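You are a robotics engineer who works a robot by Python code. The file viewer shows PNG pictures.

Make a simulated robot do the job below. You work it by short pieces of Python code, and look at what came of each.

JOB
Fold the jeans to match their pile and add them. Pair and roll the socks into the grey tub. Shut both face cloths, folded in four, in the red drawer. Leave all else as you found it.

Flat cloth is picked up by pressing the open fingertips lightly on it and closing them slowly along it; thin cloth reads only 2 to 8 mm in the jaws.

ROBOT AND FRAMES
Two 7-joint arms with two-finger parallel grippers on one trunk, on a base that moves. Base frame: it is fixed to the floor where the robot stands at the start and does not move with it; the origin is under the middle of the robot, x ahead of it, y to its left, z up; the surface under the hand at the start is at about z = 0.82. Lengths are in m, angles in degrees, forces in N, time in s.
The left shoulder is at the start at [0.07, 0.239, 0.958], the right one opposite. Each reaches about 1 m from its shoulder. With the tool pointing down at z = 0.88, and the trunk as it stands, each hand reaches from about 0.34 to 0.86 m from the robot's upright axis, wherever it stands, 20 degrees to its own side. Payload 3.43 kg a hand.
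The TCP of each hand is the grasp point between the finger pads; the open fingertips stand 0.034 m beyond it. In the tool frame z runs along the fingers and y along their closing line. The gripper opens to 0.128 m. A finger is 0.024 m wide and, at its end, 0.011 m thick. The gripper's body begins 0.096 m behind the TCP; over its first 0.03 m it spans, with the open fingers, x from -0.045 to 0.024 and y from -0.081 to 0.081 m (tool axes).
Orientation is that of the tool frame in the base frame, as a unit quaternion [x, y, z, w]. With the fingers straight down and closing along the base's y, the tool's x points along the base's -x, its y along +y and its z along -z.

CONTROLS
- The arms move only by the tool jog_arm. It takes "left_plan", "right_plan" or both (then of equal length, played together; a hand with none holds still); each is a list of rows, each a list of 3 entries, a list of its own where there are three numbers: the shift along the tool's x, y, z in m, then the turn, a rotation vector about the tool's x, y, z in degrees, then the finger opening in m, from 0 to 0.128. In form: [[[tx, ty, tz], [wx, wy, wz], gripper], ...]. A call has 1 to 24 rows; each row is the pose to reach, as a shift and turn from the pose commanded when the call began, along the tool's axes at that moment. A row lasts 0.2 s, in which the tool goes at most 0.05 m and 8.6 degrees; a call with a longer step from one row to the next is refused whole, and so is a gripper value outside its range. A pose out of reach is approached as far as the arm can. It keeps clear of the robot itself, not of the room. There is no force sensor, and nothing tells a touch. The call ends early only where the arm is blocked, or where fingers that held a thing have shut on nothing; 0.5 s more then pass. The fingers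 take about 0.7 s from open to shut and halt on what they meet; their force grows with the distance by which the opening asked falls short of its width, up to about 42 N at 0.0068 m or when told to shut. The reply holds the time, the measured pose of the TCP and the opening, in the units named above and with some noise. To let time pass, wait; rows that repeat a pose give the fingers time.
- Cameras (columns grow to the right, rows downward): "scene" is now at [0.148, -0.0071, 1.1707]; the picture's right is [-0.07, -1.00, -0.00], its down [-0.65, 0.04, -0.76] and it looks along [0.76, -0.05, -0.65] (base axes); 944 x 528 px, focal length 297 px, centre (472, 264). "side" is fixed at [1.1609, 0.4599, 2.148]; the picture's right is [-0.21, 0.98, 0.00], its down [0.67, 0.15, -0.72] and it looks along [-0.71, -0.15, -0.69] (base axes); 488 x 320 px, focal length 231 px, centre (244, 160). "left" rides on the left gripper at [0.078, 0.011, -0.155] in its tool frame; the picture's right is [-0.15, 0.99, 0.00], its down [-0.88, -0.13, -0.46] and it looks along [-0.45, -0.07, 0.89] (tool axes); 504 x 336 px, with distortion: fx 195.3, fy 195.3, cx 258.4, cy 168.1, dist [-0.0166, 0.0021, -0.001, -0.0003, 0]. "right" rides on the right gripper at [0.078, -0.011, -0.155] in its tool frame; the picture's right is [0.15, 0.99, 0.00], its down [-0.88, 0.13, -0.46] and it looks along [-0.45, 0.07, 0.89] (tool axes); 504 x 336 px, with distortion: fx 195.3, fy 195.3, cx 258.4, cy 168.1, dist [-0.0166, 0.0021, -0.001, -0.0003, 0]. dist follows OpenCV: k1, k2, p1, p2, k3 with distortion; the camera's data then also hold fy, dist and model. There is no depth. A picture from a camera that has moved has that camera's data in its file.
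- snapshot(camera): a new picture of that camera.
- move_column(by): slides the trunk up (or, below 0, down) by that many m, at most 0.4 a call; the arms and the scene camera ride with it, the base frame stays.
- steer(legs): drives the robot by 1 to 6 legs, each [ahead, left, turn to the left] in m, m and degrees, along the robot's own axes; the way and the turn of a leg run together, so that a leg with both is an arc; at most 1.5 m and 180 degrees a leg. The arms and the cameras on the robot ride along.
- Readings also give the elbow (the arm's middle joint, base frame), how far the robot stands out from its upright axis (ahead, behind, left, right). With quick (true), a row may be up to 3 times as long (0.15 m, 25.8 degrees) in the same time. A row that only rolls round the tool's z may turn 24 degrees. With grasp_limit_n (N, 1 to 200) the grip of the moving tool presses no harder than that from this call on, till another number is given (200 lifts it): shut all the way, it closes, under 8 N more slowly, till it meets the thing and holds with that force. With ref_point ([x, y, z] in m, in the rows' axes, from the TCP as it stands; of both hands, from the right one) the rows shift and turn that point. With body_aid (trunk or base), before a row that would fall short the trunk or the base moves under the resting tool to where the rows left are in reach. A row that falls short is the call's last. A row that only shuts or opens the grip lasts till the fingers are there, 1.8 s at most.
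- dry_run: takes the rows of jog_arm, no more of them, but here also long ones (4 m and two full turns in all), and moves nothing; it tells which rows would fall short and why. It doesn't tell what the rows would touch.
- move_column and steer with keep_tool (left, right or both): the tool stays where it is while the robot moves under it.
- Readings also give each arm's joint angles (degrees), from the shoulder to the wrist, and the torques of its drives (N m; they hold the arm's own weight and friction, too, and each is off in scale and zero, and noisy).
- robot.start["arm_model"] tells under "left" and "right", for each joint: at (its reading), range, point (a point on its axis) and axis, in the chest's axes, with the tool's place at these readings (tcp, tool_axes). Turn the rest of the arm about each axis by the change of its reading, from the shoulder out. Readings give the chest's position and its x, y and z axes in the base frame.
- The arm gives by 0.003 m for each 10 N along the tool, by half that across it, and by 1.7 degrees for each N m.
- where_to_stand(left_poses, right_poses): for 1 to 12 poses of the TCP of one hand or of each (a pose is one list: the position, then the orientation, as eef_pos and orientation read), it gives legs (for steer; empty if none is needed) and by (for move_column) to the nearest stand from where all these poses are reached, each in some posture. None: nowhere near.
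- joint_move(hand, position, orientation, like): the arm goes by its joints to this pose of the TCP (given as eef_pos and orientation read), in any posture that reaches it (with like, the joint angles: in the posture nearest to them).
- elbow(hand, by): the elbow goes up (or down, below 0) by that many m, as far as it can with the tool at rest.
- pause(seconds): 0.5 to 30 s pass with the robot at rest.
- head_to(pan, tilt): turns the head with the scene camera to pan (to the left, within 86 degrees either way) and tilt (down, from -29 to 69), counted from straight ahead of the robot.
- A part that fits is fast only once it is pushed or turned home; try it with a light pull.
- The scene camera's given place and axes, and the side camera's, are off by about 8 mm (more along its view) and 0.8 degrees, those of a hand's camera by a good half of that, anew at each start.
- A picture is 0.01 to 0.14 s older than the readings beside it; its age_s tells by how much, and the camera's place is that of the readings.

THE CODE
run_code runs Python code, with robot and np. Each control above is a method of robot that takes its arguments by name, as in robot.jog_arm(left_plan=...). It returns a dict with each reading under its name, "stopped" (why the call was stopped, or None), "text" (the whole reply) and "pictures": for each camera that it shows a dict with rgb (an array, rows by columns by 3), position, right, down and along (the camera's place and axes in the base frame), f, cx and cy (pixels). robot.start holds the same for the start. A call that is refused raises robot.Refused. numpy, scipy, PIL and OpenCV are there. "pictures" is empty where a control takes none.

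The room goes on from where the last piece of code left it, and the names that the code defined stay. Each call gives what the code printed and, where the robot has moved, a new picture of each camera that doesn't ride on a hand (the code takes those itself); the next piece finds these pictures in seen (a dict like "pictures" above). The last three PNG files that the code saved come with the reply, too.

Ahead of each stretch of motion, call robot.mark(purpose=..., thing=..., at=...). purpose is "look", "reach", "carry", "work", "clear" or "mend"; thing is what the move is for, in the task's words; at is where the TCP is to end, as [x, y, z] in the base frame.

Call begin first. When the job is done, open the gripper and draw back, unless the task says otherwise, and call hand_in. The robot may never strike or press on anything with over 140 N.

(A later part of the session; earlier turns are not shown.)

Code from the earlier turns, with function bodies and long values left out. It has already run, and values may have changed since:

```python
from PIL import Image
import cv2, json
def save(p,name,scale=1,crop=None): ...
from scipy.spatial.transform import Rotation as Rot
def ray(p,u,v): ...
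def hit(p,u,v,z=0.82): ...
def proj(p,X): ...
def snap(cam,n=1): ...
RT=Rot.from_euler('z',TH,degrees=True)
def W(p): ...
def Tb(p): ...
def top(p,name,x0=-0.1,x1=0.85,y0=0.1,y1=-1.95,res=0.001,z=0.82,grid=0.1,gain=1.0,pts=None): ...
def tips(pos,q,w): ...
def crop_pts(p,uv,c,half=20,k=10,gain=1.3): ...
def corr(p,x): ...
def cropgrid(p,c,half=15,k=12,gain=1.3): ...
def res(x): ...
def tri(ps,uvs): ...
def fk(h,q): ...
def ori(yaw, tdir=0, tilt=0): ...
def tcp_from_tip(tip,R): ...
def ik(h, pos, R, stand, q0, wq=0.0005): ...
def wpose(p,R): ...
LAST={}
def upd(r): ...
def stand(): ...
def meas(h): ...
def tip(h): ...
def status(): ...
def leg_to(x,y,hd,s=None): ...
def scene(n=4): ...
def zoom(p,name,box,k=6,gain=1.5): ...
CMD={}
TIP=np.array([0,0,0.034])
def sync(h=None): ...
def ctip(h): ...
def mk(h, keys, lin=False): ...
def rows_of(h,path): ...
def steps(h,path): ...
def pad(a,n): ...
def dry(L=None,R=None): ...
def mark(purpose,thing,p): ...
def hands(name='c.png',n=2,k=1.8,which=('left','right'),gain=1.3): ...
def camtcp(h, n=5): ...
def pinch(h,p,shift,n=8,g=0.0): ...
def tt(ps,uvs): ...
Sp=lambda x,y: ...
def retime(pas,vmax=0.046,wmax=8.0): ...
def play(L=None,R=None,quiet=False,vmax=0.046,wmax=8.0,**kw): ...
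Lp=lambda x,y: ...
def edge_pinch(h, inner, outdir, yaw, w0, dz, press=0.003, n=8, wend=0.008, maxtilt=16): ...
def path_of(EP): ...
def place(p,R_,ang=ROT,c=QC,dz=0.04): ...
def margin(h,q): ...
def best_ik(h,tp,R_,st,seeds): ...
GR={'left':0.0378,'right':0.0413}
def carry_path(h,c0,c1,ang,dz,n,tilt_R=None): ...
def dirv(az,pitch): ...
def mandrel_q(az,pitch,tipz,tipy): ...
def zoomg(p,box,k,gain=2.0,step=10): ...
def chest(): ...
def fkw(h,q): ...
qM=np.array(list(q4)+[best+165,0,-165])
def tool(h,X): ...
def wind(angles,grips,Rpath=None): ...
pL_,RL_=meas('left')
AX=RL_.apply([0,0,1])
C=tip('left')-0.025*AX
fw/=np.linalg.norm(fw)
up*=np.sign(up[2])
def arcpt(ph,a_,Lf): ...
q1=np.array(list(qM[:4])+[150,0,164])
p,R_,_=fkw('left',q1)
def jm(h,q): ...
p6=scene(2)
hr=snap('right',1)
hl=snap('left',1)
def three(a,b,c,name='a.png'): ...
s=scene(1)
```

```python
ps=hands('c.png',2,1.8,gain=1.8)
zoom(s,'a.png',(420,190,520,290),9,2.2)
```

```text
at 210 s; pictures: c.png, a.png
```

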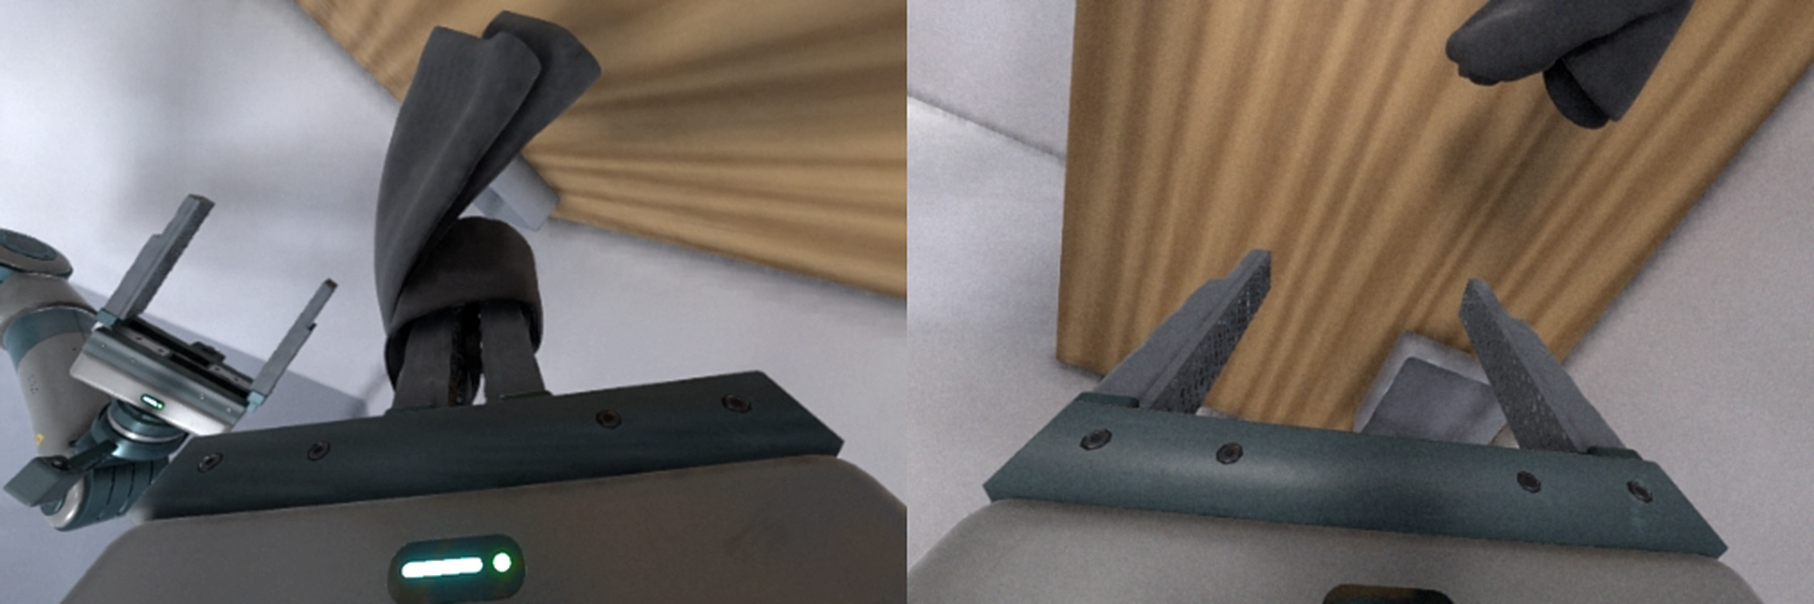

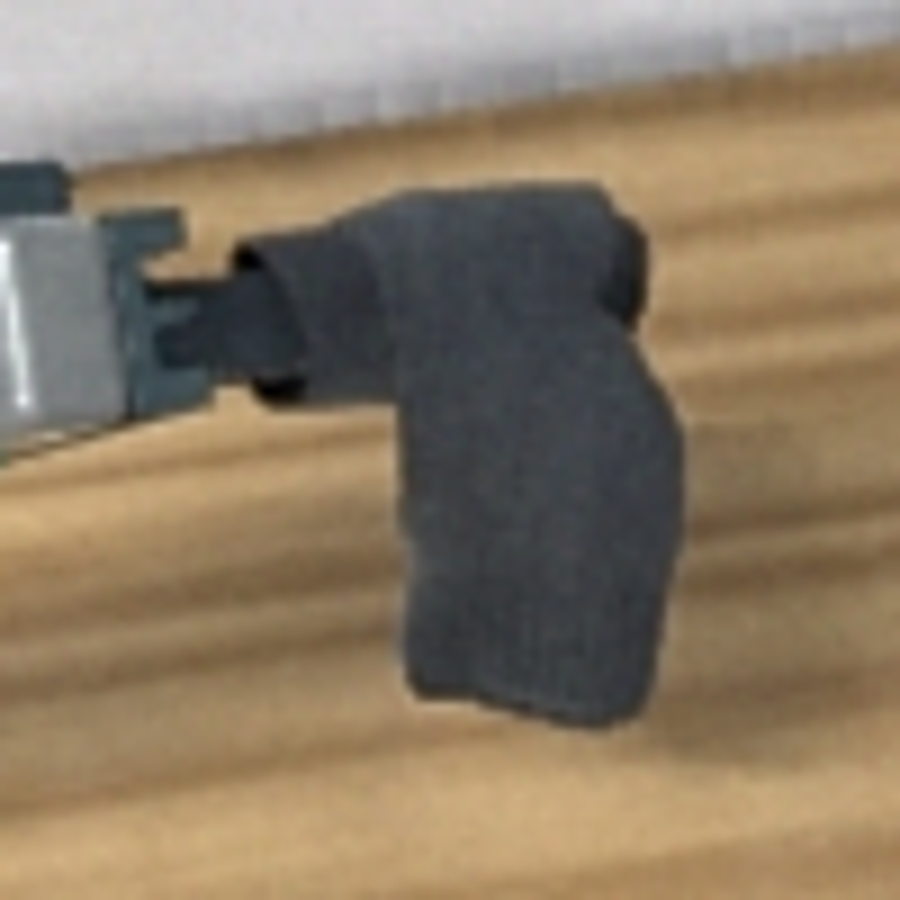

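```python
from scipy.optimize import least_squares
q0=np.array(LAST['left_joint angles'])
p,R_,e=fkw('left',q0); print(Tb(p),R_.apply([0,0,1]),e, meas('left')[0], meas('left')[1].apply([0,0,1]))
print([ (j['range']) for j in robot.start['arm_model']['left']['joints']] if 'joints' in robot.start['arm_model']['left'] else robot.start['arm_model']['left'])
```

```text
[ 0.4363 -1.1713  1.0345] [-0.1121 -0.9438 -0.311 ] [[ 0.3941 -0.4882  1.3388]
 [ 0.4238 -0.4181  1.3388]
 [ 0.548  -0.4078  1.3077]
 [ 0.8378 -0.4145  1.2239]
 [ 0.8552 -0.5169  1.1805]
 [ 0.826  -0.7319  1.1079]
 [ 0.8198 -0.7838  1.0908]] [ 0.4386 -1.1721  1.0308] [ 0.2403 -0.9188 -0.3132]
{'at': [116.61, 21.61, -103.65, 67.16, -66.16, 96.5, -136.0], 'range': [[-66.0, 170.0], [-23.0, 147.0], [-147.0, 147.0], [2.0, 144.0], [-164.0, 164.0], [-115.0, 115.0], [-172.0, 172.0]], 'point': [[0.0657, 0.1641, 0.0005], [0.0657, 0.2402, 0.0005], [0.1723, 0.2876, 0.0544], [0.4349, 0.3687, 0.1788], [0.5314, 0.3169, 0.2048], [0.6949, 0.1591, 0.232], [0.6953, 0.1591, 0.177]], 'axis': [[0.0, -1.0, 0.0008], [-0.452, 0.0008, 0.892], [-0.8293, -0.3687, -0.4199], [0.3617, 0.2187, -0.9063], [-0.7144, 0.6896, -0.1187], [0.6941, 0.7199, 0.0047], [-0.0073, 0.0005, 1.0]], 'slides': [False, False, False, False, False, False, False], 'tcp': [0.6966, 0.159, -0.004], 'tool_axes': [[-1.0, -0.0008, -0.0073], [-0.0008, 1.0, -0.0005], [0.0073, -0.0005, -1.0]]}
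at 210 s; pictures: none, as the robot has not moved
```

```python
def tipq(q):
    p,R_,pts=fkw('left',q); Rt=RT.inv()*R_; return Tb(p)+Rt.apply(TIP),Rt,np.array([Tb(x) for x in pts])
for zt,pitch in[(1.06,0),(1.09,3),(1.12,5),(1.08,5),(1.05,5)]:
    d=np.array([0.22,-0.975,0]); d=d/np.linalg.norm(d)*np.cos(np.radians(pitch))+[0,0,np.sin(np.radians(pitch))]
    def f(x):
        tp,Rt,_=tipq(np.r_[x,0,0,160]); return np.r_[(tp-[0.43,-1.21,zt])*[3,3,10],(Rt.apply([0,0,1])-d)*[0.5,0.5,4]]
    s_=least_squares(f,q0[:4]); tp,Rt,pts=tipq(np.r_[s_.x,0,0,160]); print(zt,pitch,s_.x.round(1),tp,Rt.apply([0,0,1]).round(2),'elbow',pts[3].round(2))
    for q5 in(-39.5,30,140,160): 
        tp,Rt,_=tipq(np.r_[s_.x,q5,0,160]); print('    ',q5,Rt.apply([1,0,0]).round(2))
```

```text
1.06 0 [ 48.2  27.  -75.9 100.5] [ 0.4249 -1.2127  1.0604] [ 0.34 -0.94 -0.  ] elbow [ 0.19 -0.65  1.08]
     -39.5 [-0.87 -0.31 -0.38]
     30 [-0.64 -0.23  0.73]
     140 [0.87 0.31 0.39]
     160 [0.94 0.34 0.05]
1.09 3 [ 47.7  26.9 -73.2 102.2] [ 0.4248 -1.2127  1.0904] [ 0.34 -0.94  0.05] elbow [ 0.19 -0.65  1.08]
     -39.5 [-0.86 -0.34 -0.38]
     30 [-0.65 -0.2   0.73]
     140 [0.86 0.33 0.39]
     160 [0.94 0.34 0.05]
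1.12 5 [ 49.   27.1 -72.2 103.7] [ 0.4252 -1.2125  1.1203] [ 0.33 -0.94  0.09] elbow [ 0.2  -0.65  1.09]
     -39.5 [-0.85 -0.34 -0.4 ]
     30 [-0.68 -0.18  0.71]
     140 [0.85 0.34 0.41]
     160 [0.94 0.34 0.08]
1.08 5 [ 42.4  25.3 -69.  101.8] [ 0.4233 -1.2135  1.0806] [ 0.38 -0.92  0.08] elbow [ 0.17 -0.66  1.05]
     -39.5 [-0.87 -0.38 -0.3 ]
     30 [-0.6  -0.17  0.78]
     140 [0.87 0.38 0.31]
     160 [ 0.93  0.38 -0.03]
1.05 5 [ 37.1  23.5 -66.1 100.1] [ 0.4216 -1.2145  1.0509] [ 0.42 -0.9   0.08] elbow [ 0.15 -0.67  1.02]
     -39.5 [-0.88 -0.43 -0.22]
     30 [-0.52 -0.16  0.84]
     140 [0.88 0.43 0.23]
     160 [ 0.91  0.41 -0.12]
at 210 s; pictures: none, as the robot has not moved
```

```python
qL=np.array([47.0,26.6,-72.0,102.4])
print(tipq(np.r_[qL,25,0,162])[0])
mark('work','roll the socks',tipq(np.r_[qL,25,0,162])[0])
jm('left',np.r_[qL,25,0,162])
s=scene(2); 
ps=hands('c.png',2,1.8,gain=1.8)
zoom(s,'a.png',(400,140,540,280),7,2.2)
```

```text
[ 0.4264 -1.2125  1.0969]
t 214.8 stopped None stand [-0.185 -1.048 -1.3    1.338] head [-12.0, 52.1]
left tip [ 0.4268 -1.2124  1.0967] z [ 0.34 -0.94  0.07] x [-0.68 -0.2   0.7 ] w 0.009 q [70.8, 27.3, -105.5, 102.9, 98.0, 26.5, 104.9] elbow [ 0.26 -0.65  1.2 ]
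right tip [ 0.3601 -1.3696  1.0996] z [ 0.  0. -1.] x [-0.28  0.96  0.  ] w 0.1104 q [97.1, 55.3, -94.2, 112.6, -85.9, 90.0, -50.1] elbow [ 0.14 -1.63  1.37]
at 215 s; pictures: scene, side, c.png, a.png
```

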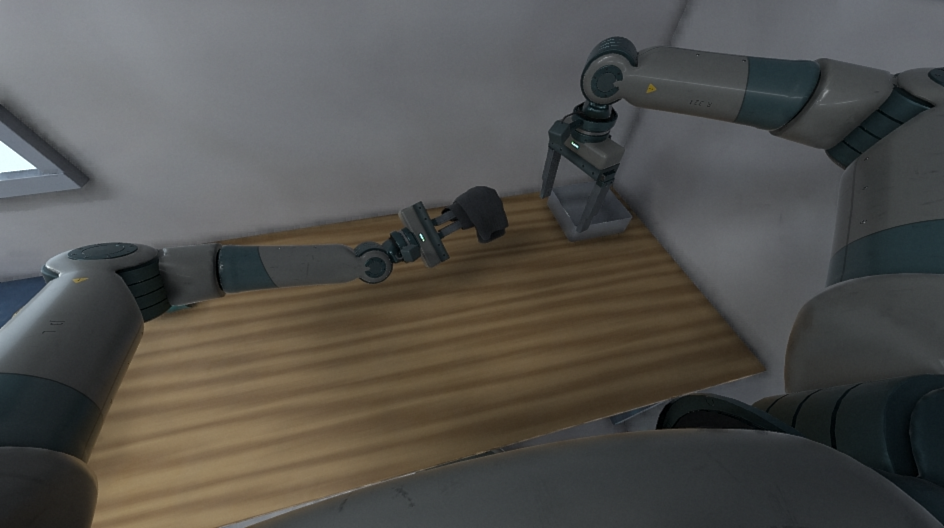

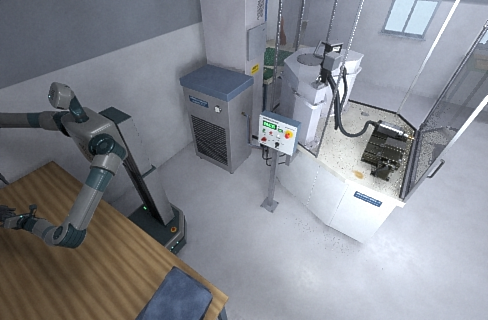

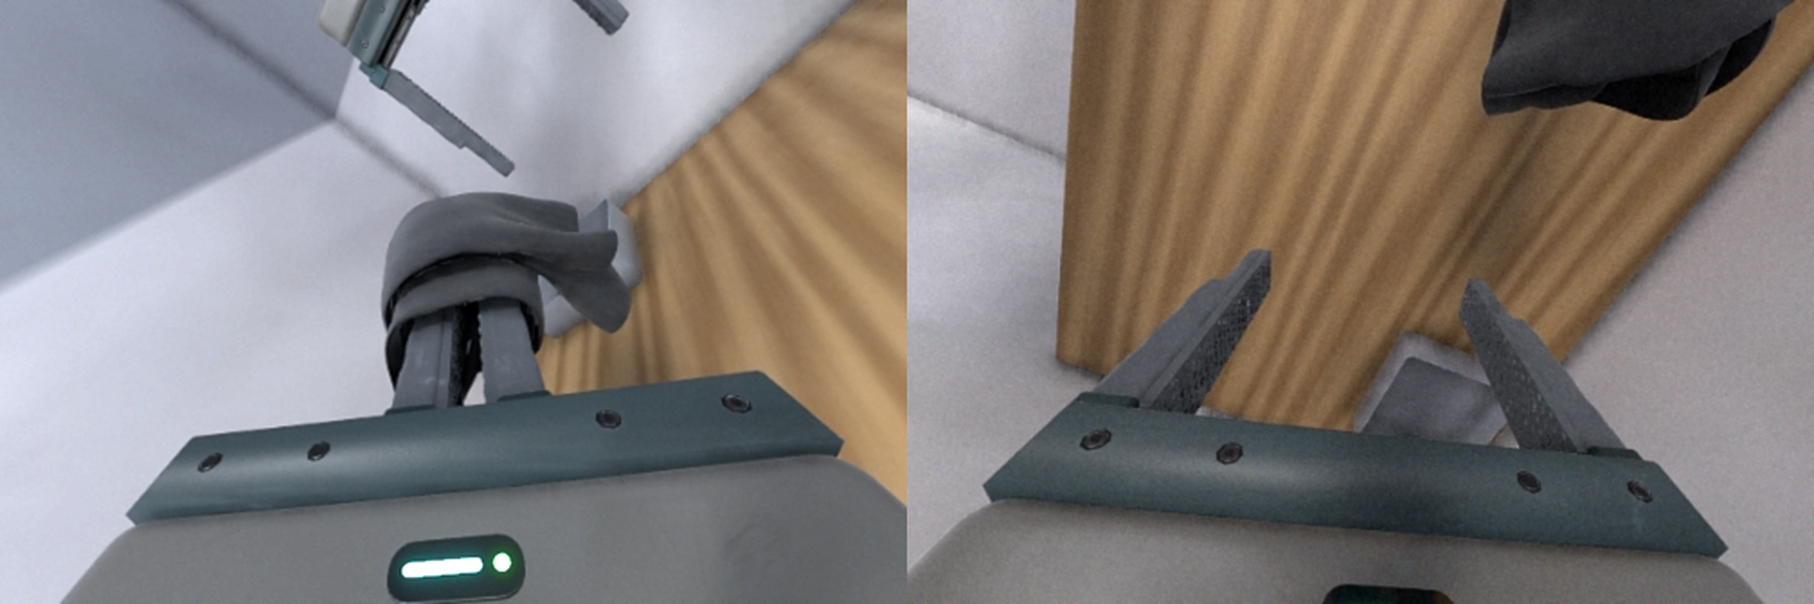

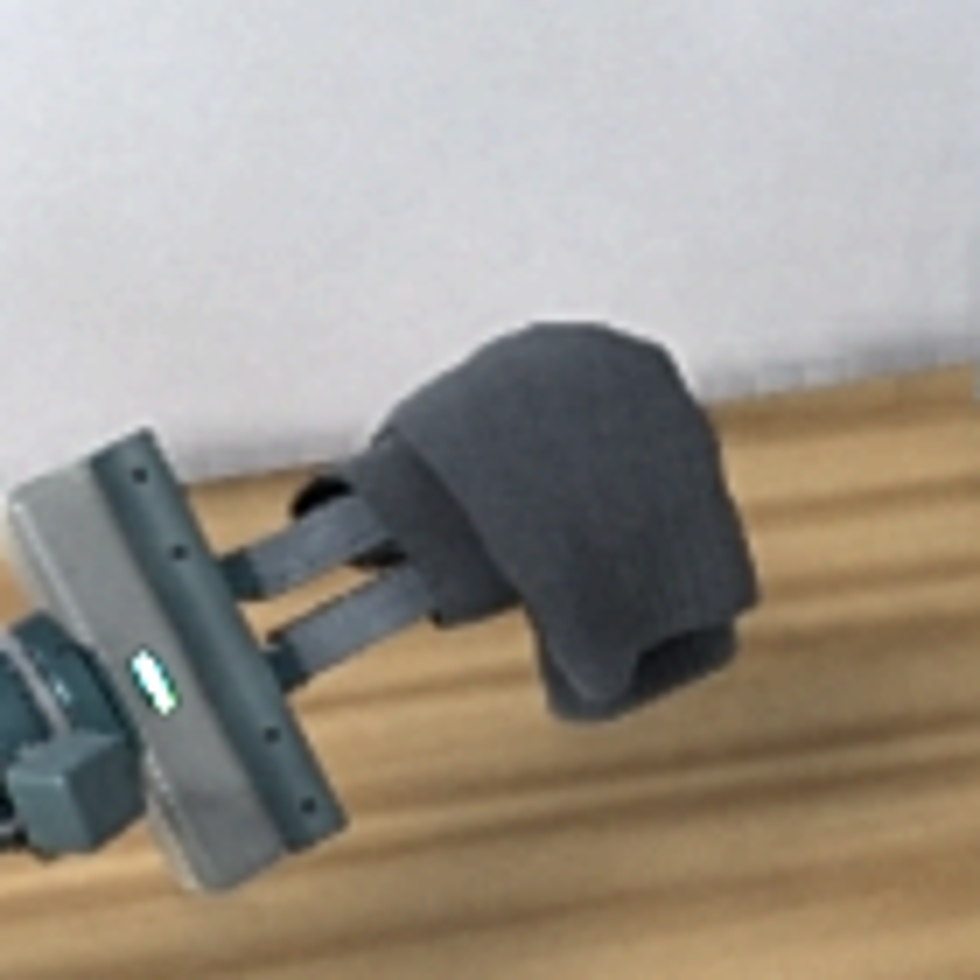

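```python
mark('work','roll the socks',tip('left'))
wind([10,22,36,50,62],[0.009]*5)
s=scene(2); 
ps=hands('c.png',2,1.8,gain=1.8)
zoom(s,'a.png',(400,140,540,280),7,2.2)
```

```text
t 216.4 stopped None stand [-0.185 -1.048 -1.3    1.339] head [-12.0, 52.1]
left tip [ 0.4262 -1.2123  1.0973] z [ 0.35 -0.93  0.07] x [0.25 0.16 0.96] w 0.009 q [65.1, 28.4, -97.4, 103.4, 98.1, 20.1, 163.0] elbow [ 0.25 -0.64  1.17]
right tip [ 0.3599 -1.3696  1.0997] z [ 0.  0. -1.] x [-0.28  0.96  0.  ] w 0.1104 q [97.1, 55.3, -94.2, 112.6, -85.9, 90.0, -50.1] elbow [ 0.14 -1.63  1.37]
at 217 s; pictures: scene, side, c.png, a.png
```

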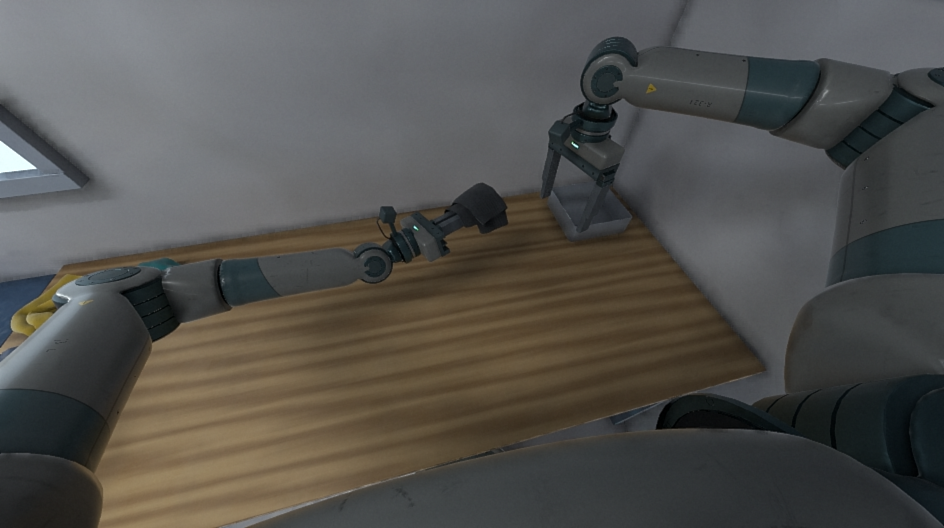

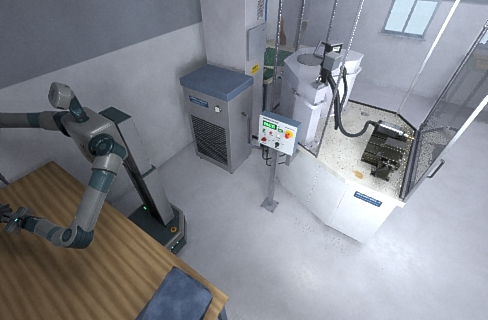

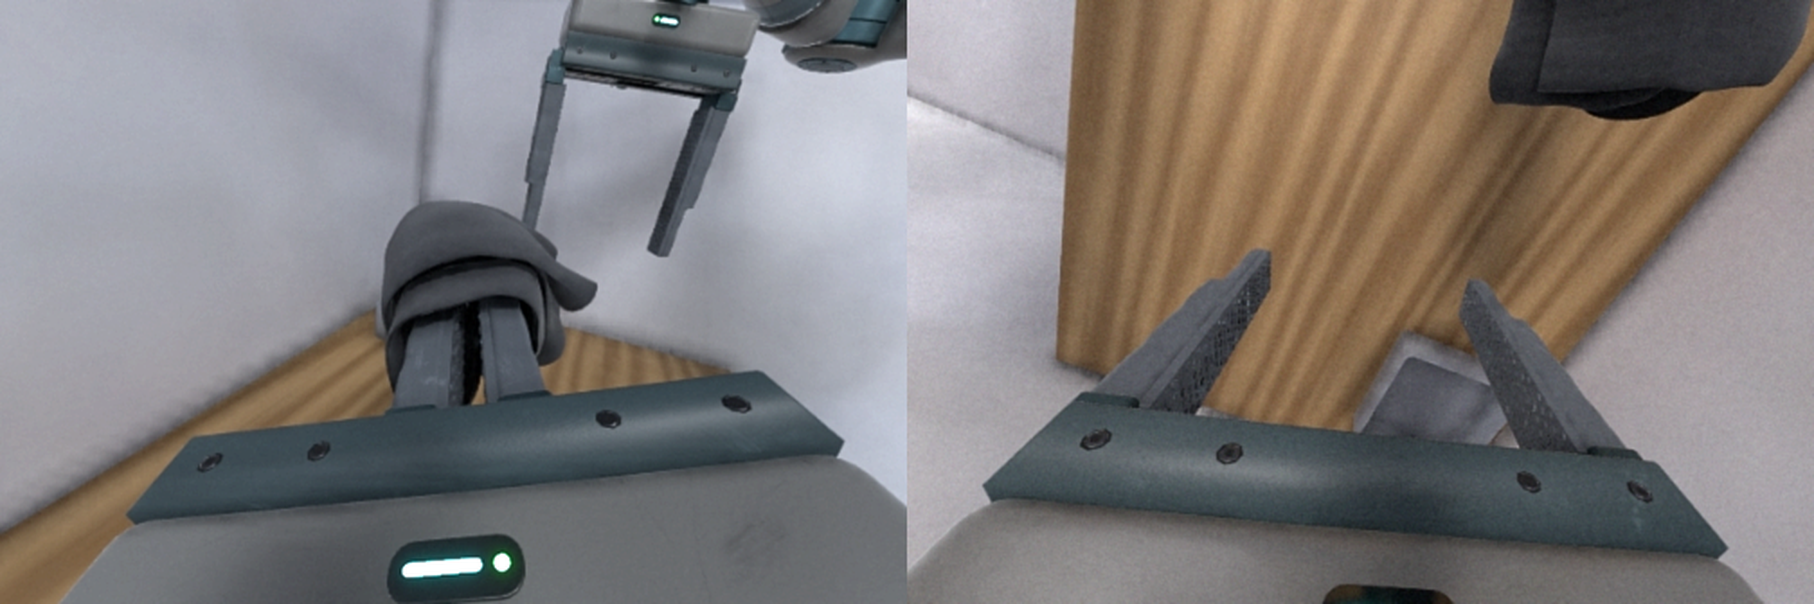

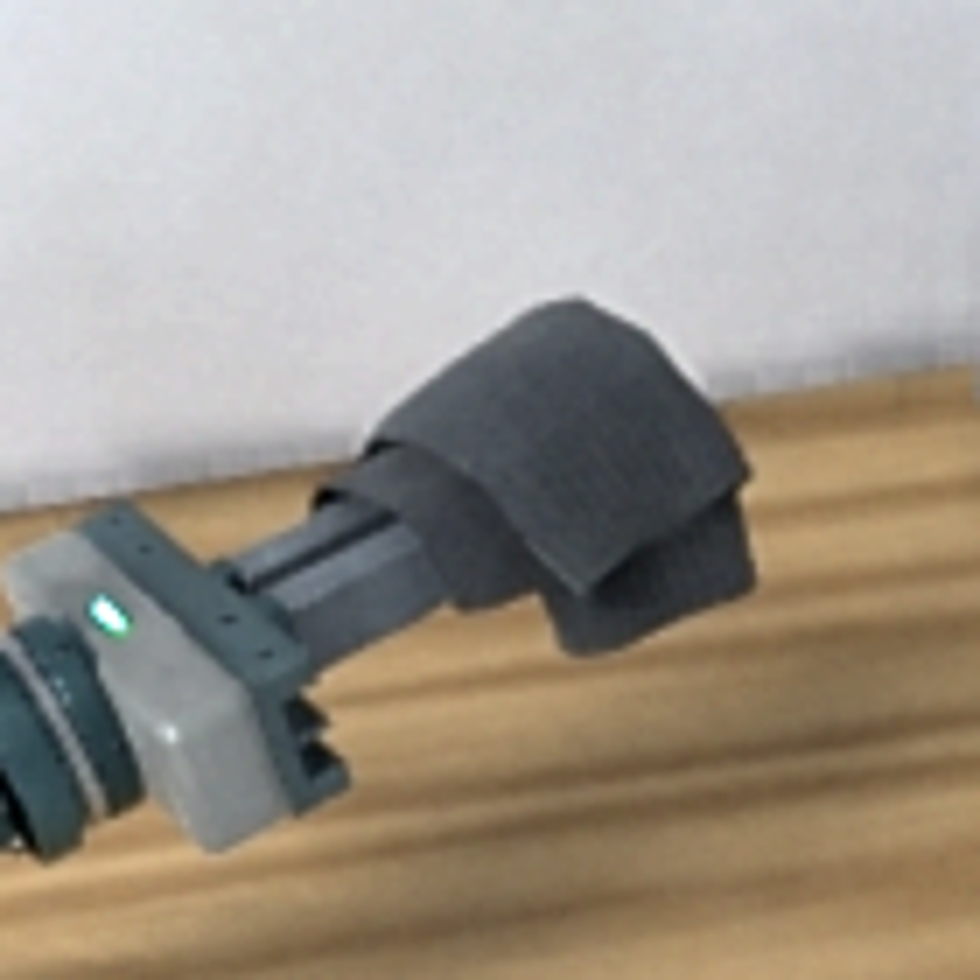

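```python
tpL=tip('left'); RL=meas('left')[1]; AX=RL.apply([0,0,1]); fw=np.cross([0,0,1],AX); fw/=np.linalg.norm(fw); up=np.cross(AX,fw)
print(AX,fw,up)
def loc(X): d=X-tpL; return np.round([d@AX,d@fw,d@up],3)
print(loc(tt([s,ps['left']],[(483.3,225),(331.7,161)])))
print(loc(tt([s,ps['right']],[(507.1,207.1),(350,51)])))
print(loc(tt([s,ps['right']],[(507.9,223.6),(325,55.6)])))
# overlay rings
def ring(p,img_box,k,gain,rings):
    im=zoom(p,None,img_box,k,gain).copy()
    for a,cf,cu,r_,col in rings:
        th=np.linspace(0,2*np.pi,40); P=tpL+a*AX+np.outer(cf+r_*np.cos(th),fw)+np.outer(cu+r_*np.sin(th),up)
        uv,_=proj(p,W(P)); uv=((uv+0.5-img_box[:2])*k).astype(np.int32); cv2.polylines(im,[uv],True,col,1)
    return im
rings=[(-0.04,0,0,0.033,(255,0,0)),(0,0,0,0.033,(0,255,0)),(0.03,0,0,0.033,(0,255,255))]
a=ring(s,(420,160,530,270),6,2.2,rings); b=ring(ps['left'],(180,80,360,260),660/180,1.8,rings); c=ring(ps['right'],(304,0,504,200),3.3,2.5,rings)
Image.fromarray(np.hstack([a[:660],b[:660],c[:660]])).save('a.png')
```

```text
[ 0.3501 -0.9343  0.0673] [ 0.9364  0.3509 -0.    ] [-0.0236  0.063   0.9977]
[ 0.3535 -1.1901  1.1106] [0.0025, 0.0025]
[-0.045 -0.06   0.016]
[ 0.39   -1.2544  1.109 ] [0.0023, 0.0023]
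[ 0.028 -0.049  0.01 ]
[ 0.3839 -1.2586  1.0656] [0.0017, 0.0017]
[ 0.026 -0.056 -0.034]
at 217 s; pictures: a.png
```

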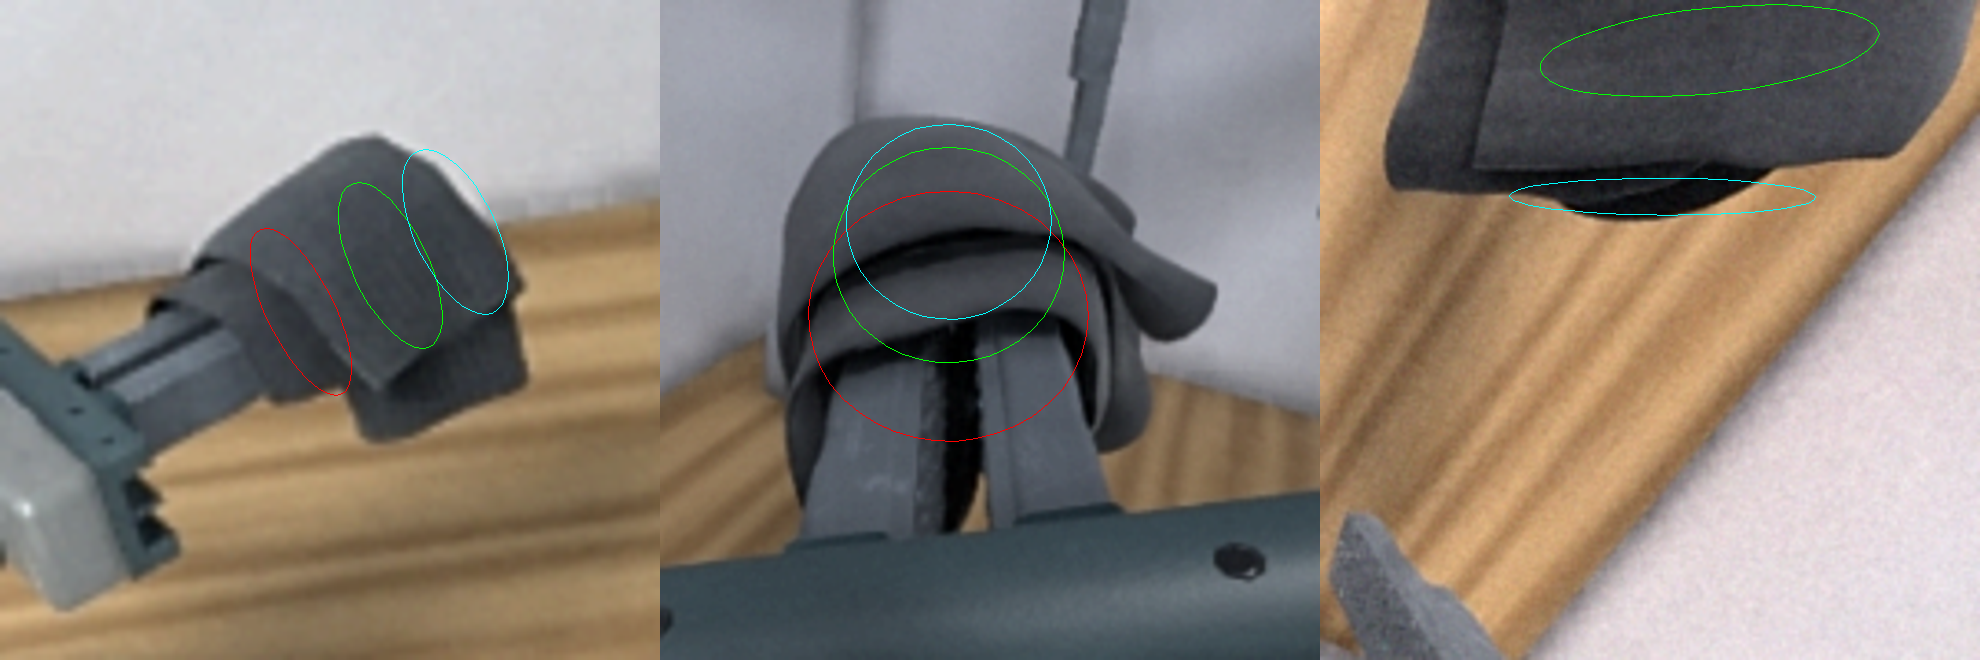

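```python
lean=np.radians(12)
zR=-up*np.cos(lean)-fw*np.sin(lean); xR=-AX; yR=np.cross(zR,xR)
RG=Rot.from_matrix(np.c_[xR,yR,zR]); uR=fw*np.cos(lean)-up*np.sin(lean)
G0=tpL+0.013*AX+0.036*zR
Rp=mk('right',[(4,G0+0.045*AX-0.075*zR-0.008*uR,RG,0.128),(2,G0+0.004*AX-0.055*zR-0.008*uR,None,None),(3,G0-0.008*uR,None,None),(3,G0-0.001*uR,None,0.085)])
t=dry(R=Rp)
if 'every row' in t:
    mark('reach','rolled socks',G0)
    play(R=Rp)
    s=scene(2); ps=hands('c.png',2,1.8,gain=1.8); zoom(s,'a.png',(400,120,560,280),6,2.2)
```

```text
right max step [0.054 3.314] rows 12
every row is in reach
t 220.0 stopped None stand [-0.185 -1.048 -1.3    1.339] head [-12.0, 52.1]
left tip [ 0.4265 -1.2116  1.0969] z [ 0.35 -0.93  0.07] x [0.25 0.16 0.96] w 0.009 q [65.1, 28.4, -97.4, 103.4, 98.0, 20.2, 162.9] elbow [ 0.25 -0.64  1.17]
right tip [ 0.4236 -1.2288  1.0633] z [-0.17 -0.13 -0.98] x [-0.35  0.93 -0.07] w 0.085 q [93.6, 27.4, -97.2, 89.0, -82.2, 96.2, -50.1] elbow [ 0.27 -1.47  1.36]
right tip-cmd [-0.0001  0.0008  0.0001] deg 0.1 tq [24.78, -0.47, 8.67, -0.21, -0.09, 0.23, -0.02]
at 220 s; pictures: scene, side, c.png, a.png
```

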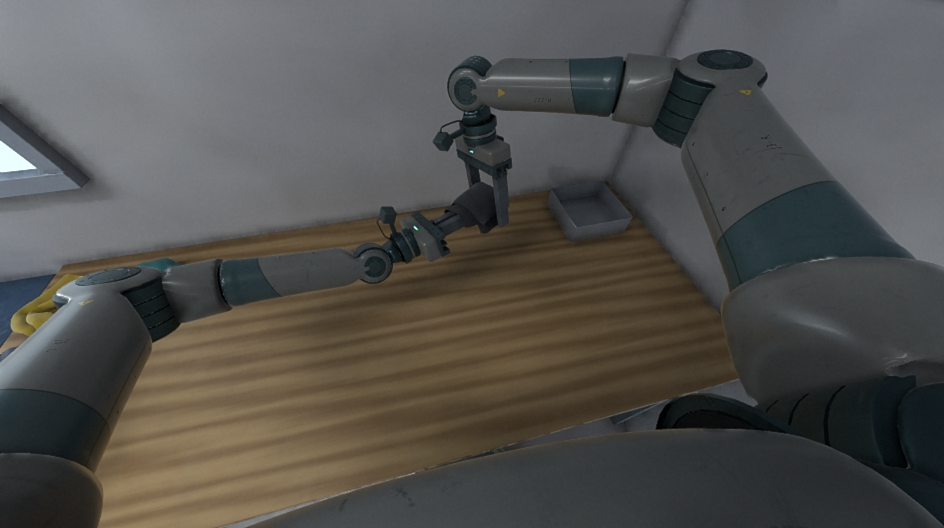

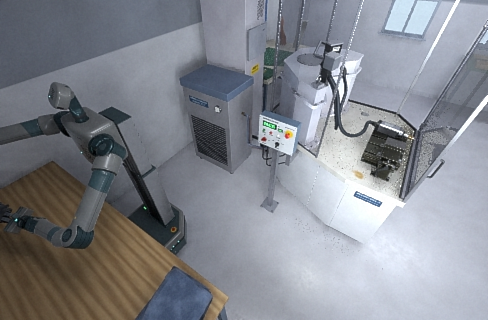

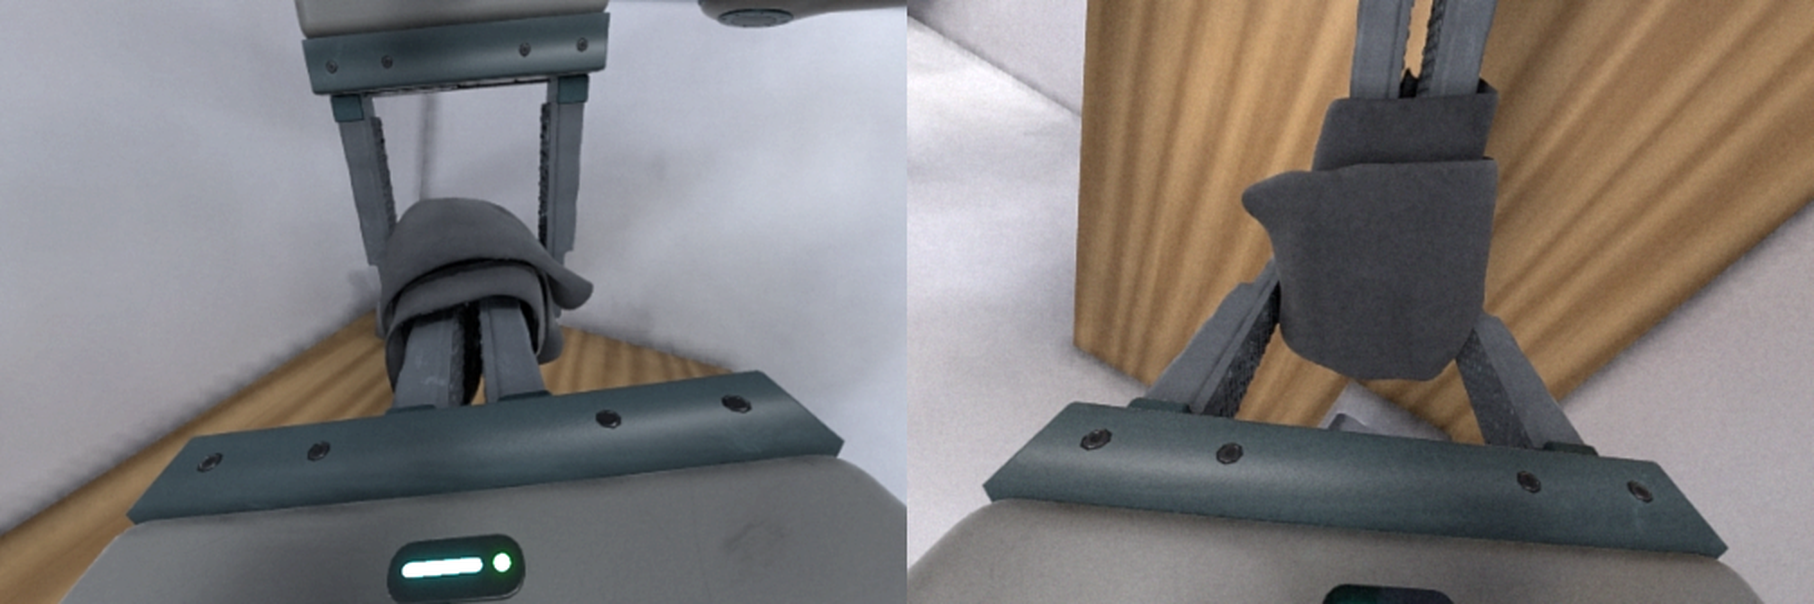

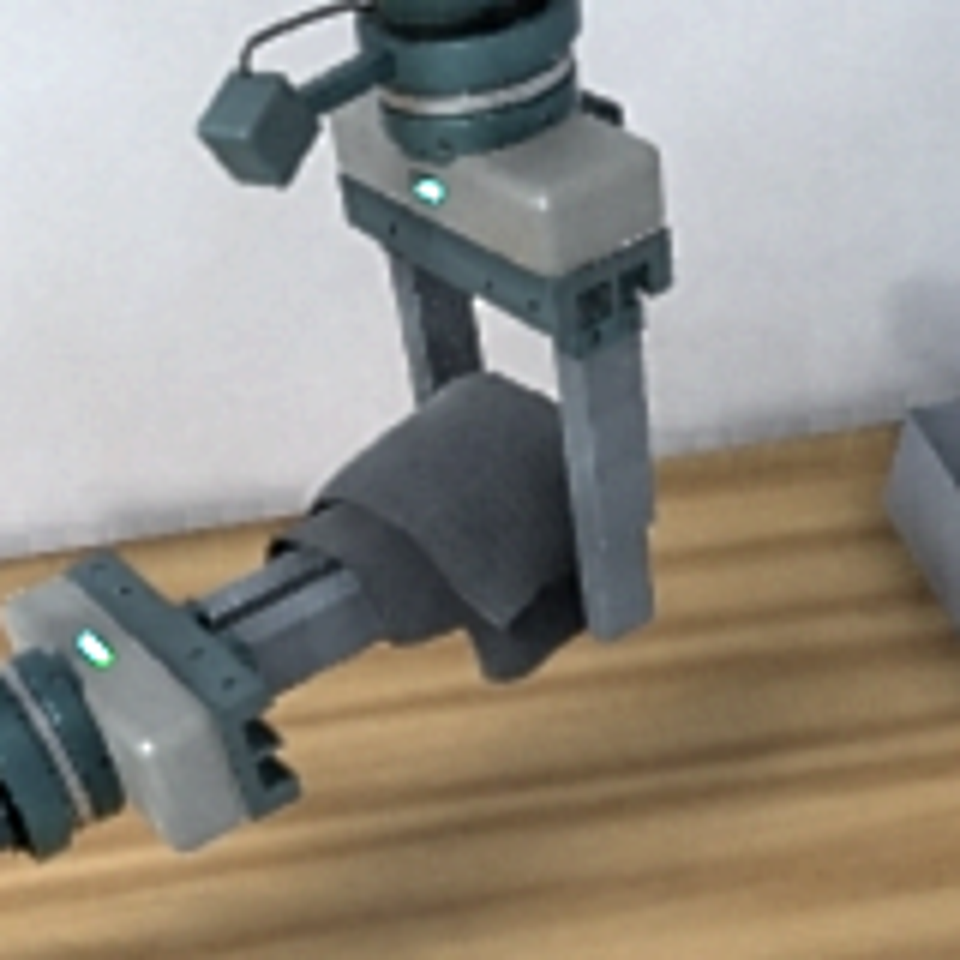

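```python
mark('reach','rolled socks',G0)
Rp=mk('right',[(1,G0-0.002*AX,None,0.0)])
r=upd(robot.jog_arm(right_plan=rows_of('right',Rp),grasp_limit_n=6)); CMD['right']=Rp[-1][:2]; GR['right']=0.0
status()
s=scene(2); ps=hands('c.png',2,1.8,gain=1.8); zoom(s,'a.png',(400,120,560,280),6,2.2)
```

```text
t 221.4 stopped None stand [-0.185 -1.048 -1.3    1.339] head [-12.0, 52.1]
left tip [ 0.4266 -1.2115  1.0969] z [ 0.35 -0.93  0.07] x [0.25 0.16 0.96] w 0.009 q [65.1, 28.4, -97.4, 103.4, 98.0, 20.2, 162.9] elbow [ 0.25 -0.64  1.17]
right tip [ 0.424  -1.2275  1.0628] z [-0.18 -0.13 -0.97] x [-0.35  0.94 -0.06] w 0.0659 q [93.5, 27.2, -97.1, 88.6, -82.1, 96.3, -50.2] elbow [ 0.27 -1.46  1.36]
at 222 s; pictures: scene, side, c.png, a.png
```

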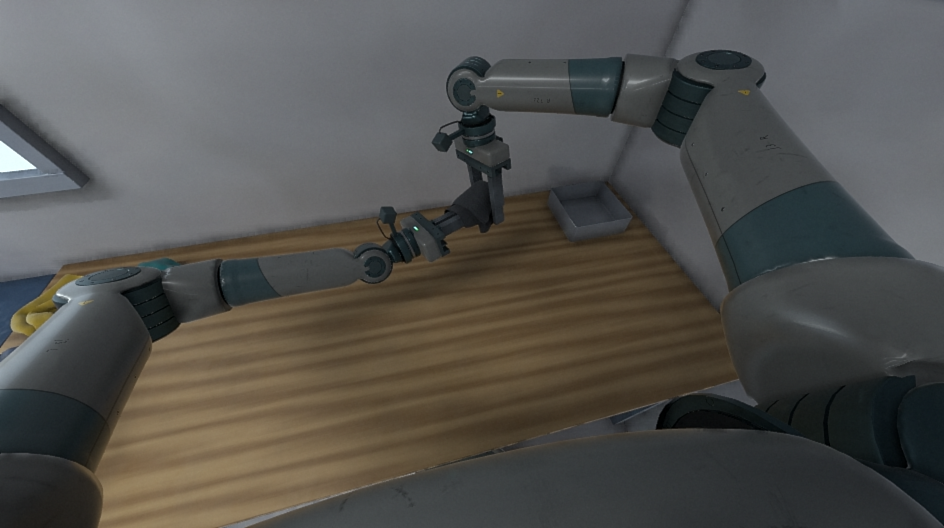

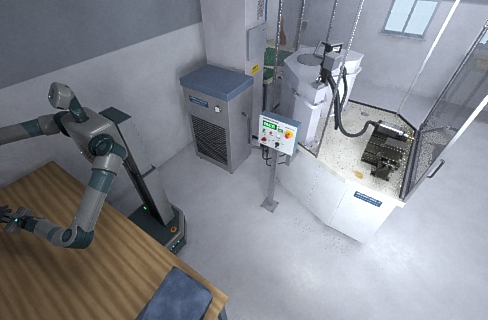

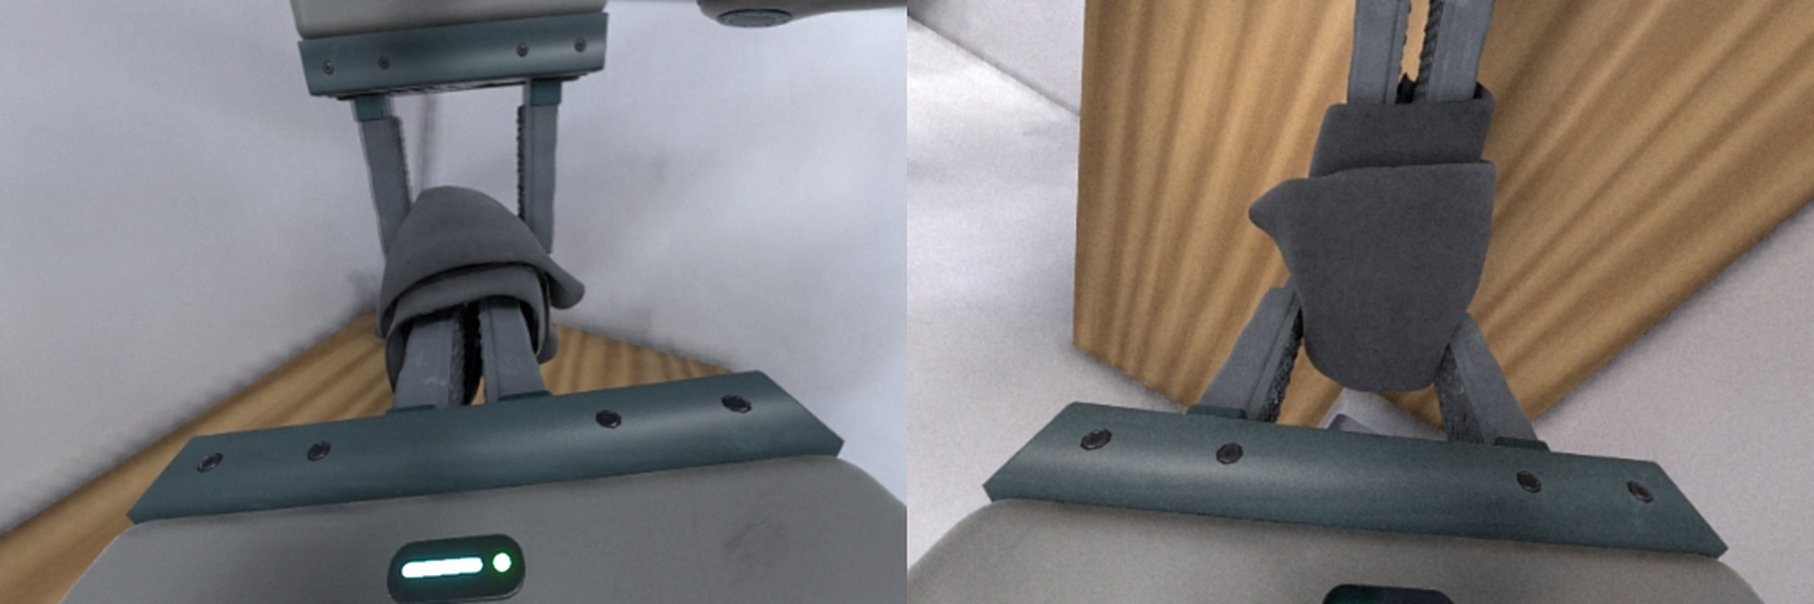

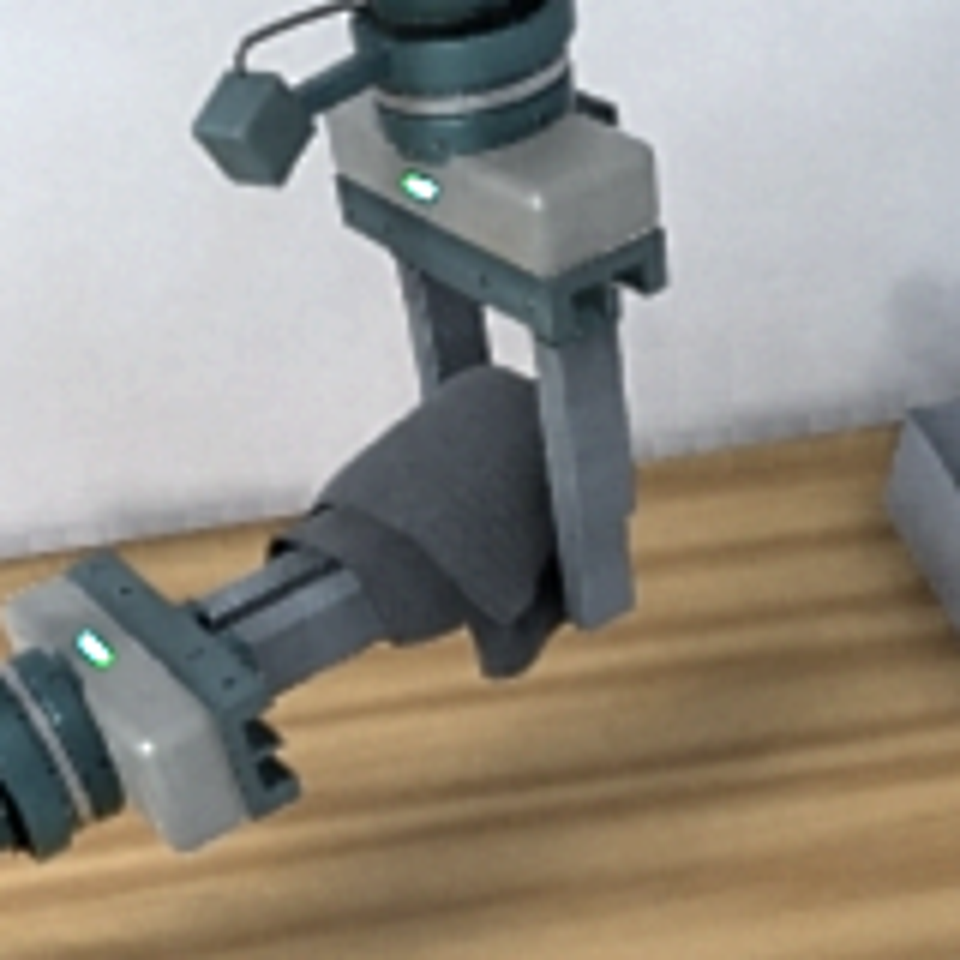

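```python
r=robot.snapshot(camera='right'); print(r['text'])
print(r.keys())
```

```text
taken
dict_keys(['stopped', 'text', 'taken', 'pictures'])
at 222 s; pictures: none, as the robot has not moved
```

```python
mark('clear','rolled socks',tpL-0.11*AX)
tl0=ctip('left')
Lp=mk('left',[(3,tl0-0.015*AX,None,None)])
play(L=Lp)
s=scene(2); ps=hands('c.png',2,1.8,gain=1.8); zoom(s,'a.png',(400,120,560,280),6,2.2)
```

```text
t 224.3 stopped None stand [-0.185 -1.048 -1.3    1.339] head [-12.0, 52.1]
left tip [ 0.4209 -1.1987  1.096 ] z [ 0.35 -0.93  0.07] x [0.25 0.16 0.96] w 0.009 q [65.2, 30.1, -98.2, 105.0, 97.3, 20.8, 163.4] elbow [ 0.24 -0.63  1.17]
right tip [ 0.4235 -1.2273  1.0628] z [-0.18 -0.14 -0.97] x [-0.35  0.93 -0.07] w 0.025 q [93.5, 27.1, -97.1, 88.7, -82.1, 96.3, -50.1] elbow [ 0.27 -1.46  1.36]
left tip-cmd [-0.0006 -0.0003  0.0003] deg 0.39 tq [21.75, 1.07, 11.03, 3.49, -0.27, 1.07, 0.01]
at 224 s; pictures: scene, side, c.png, a.png
```

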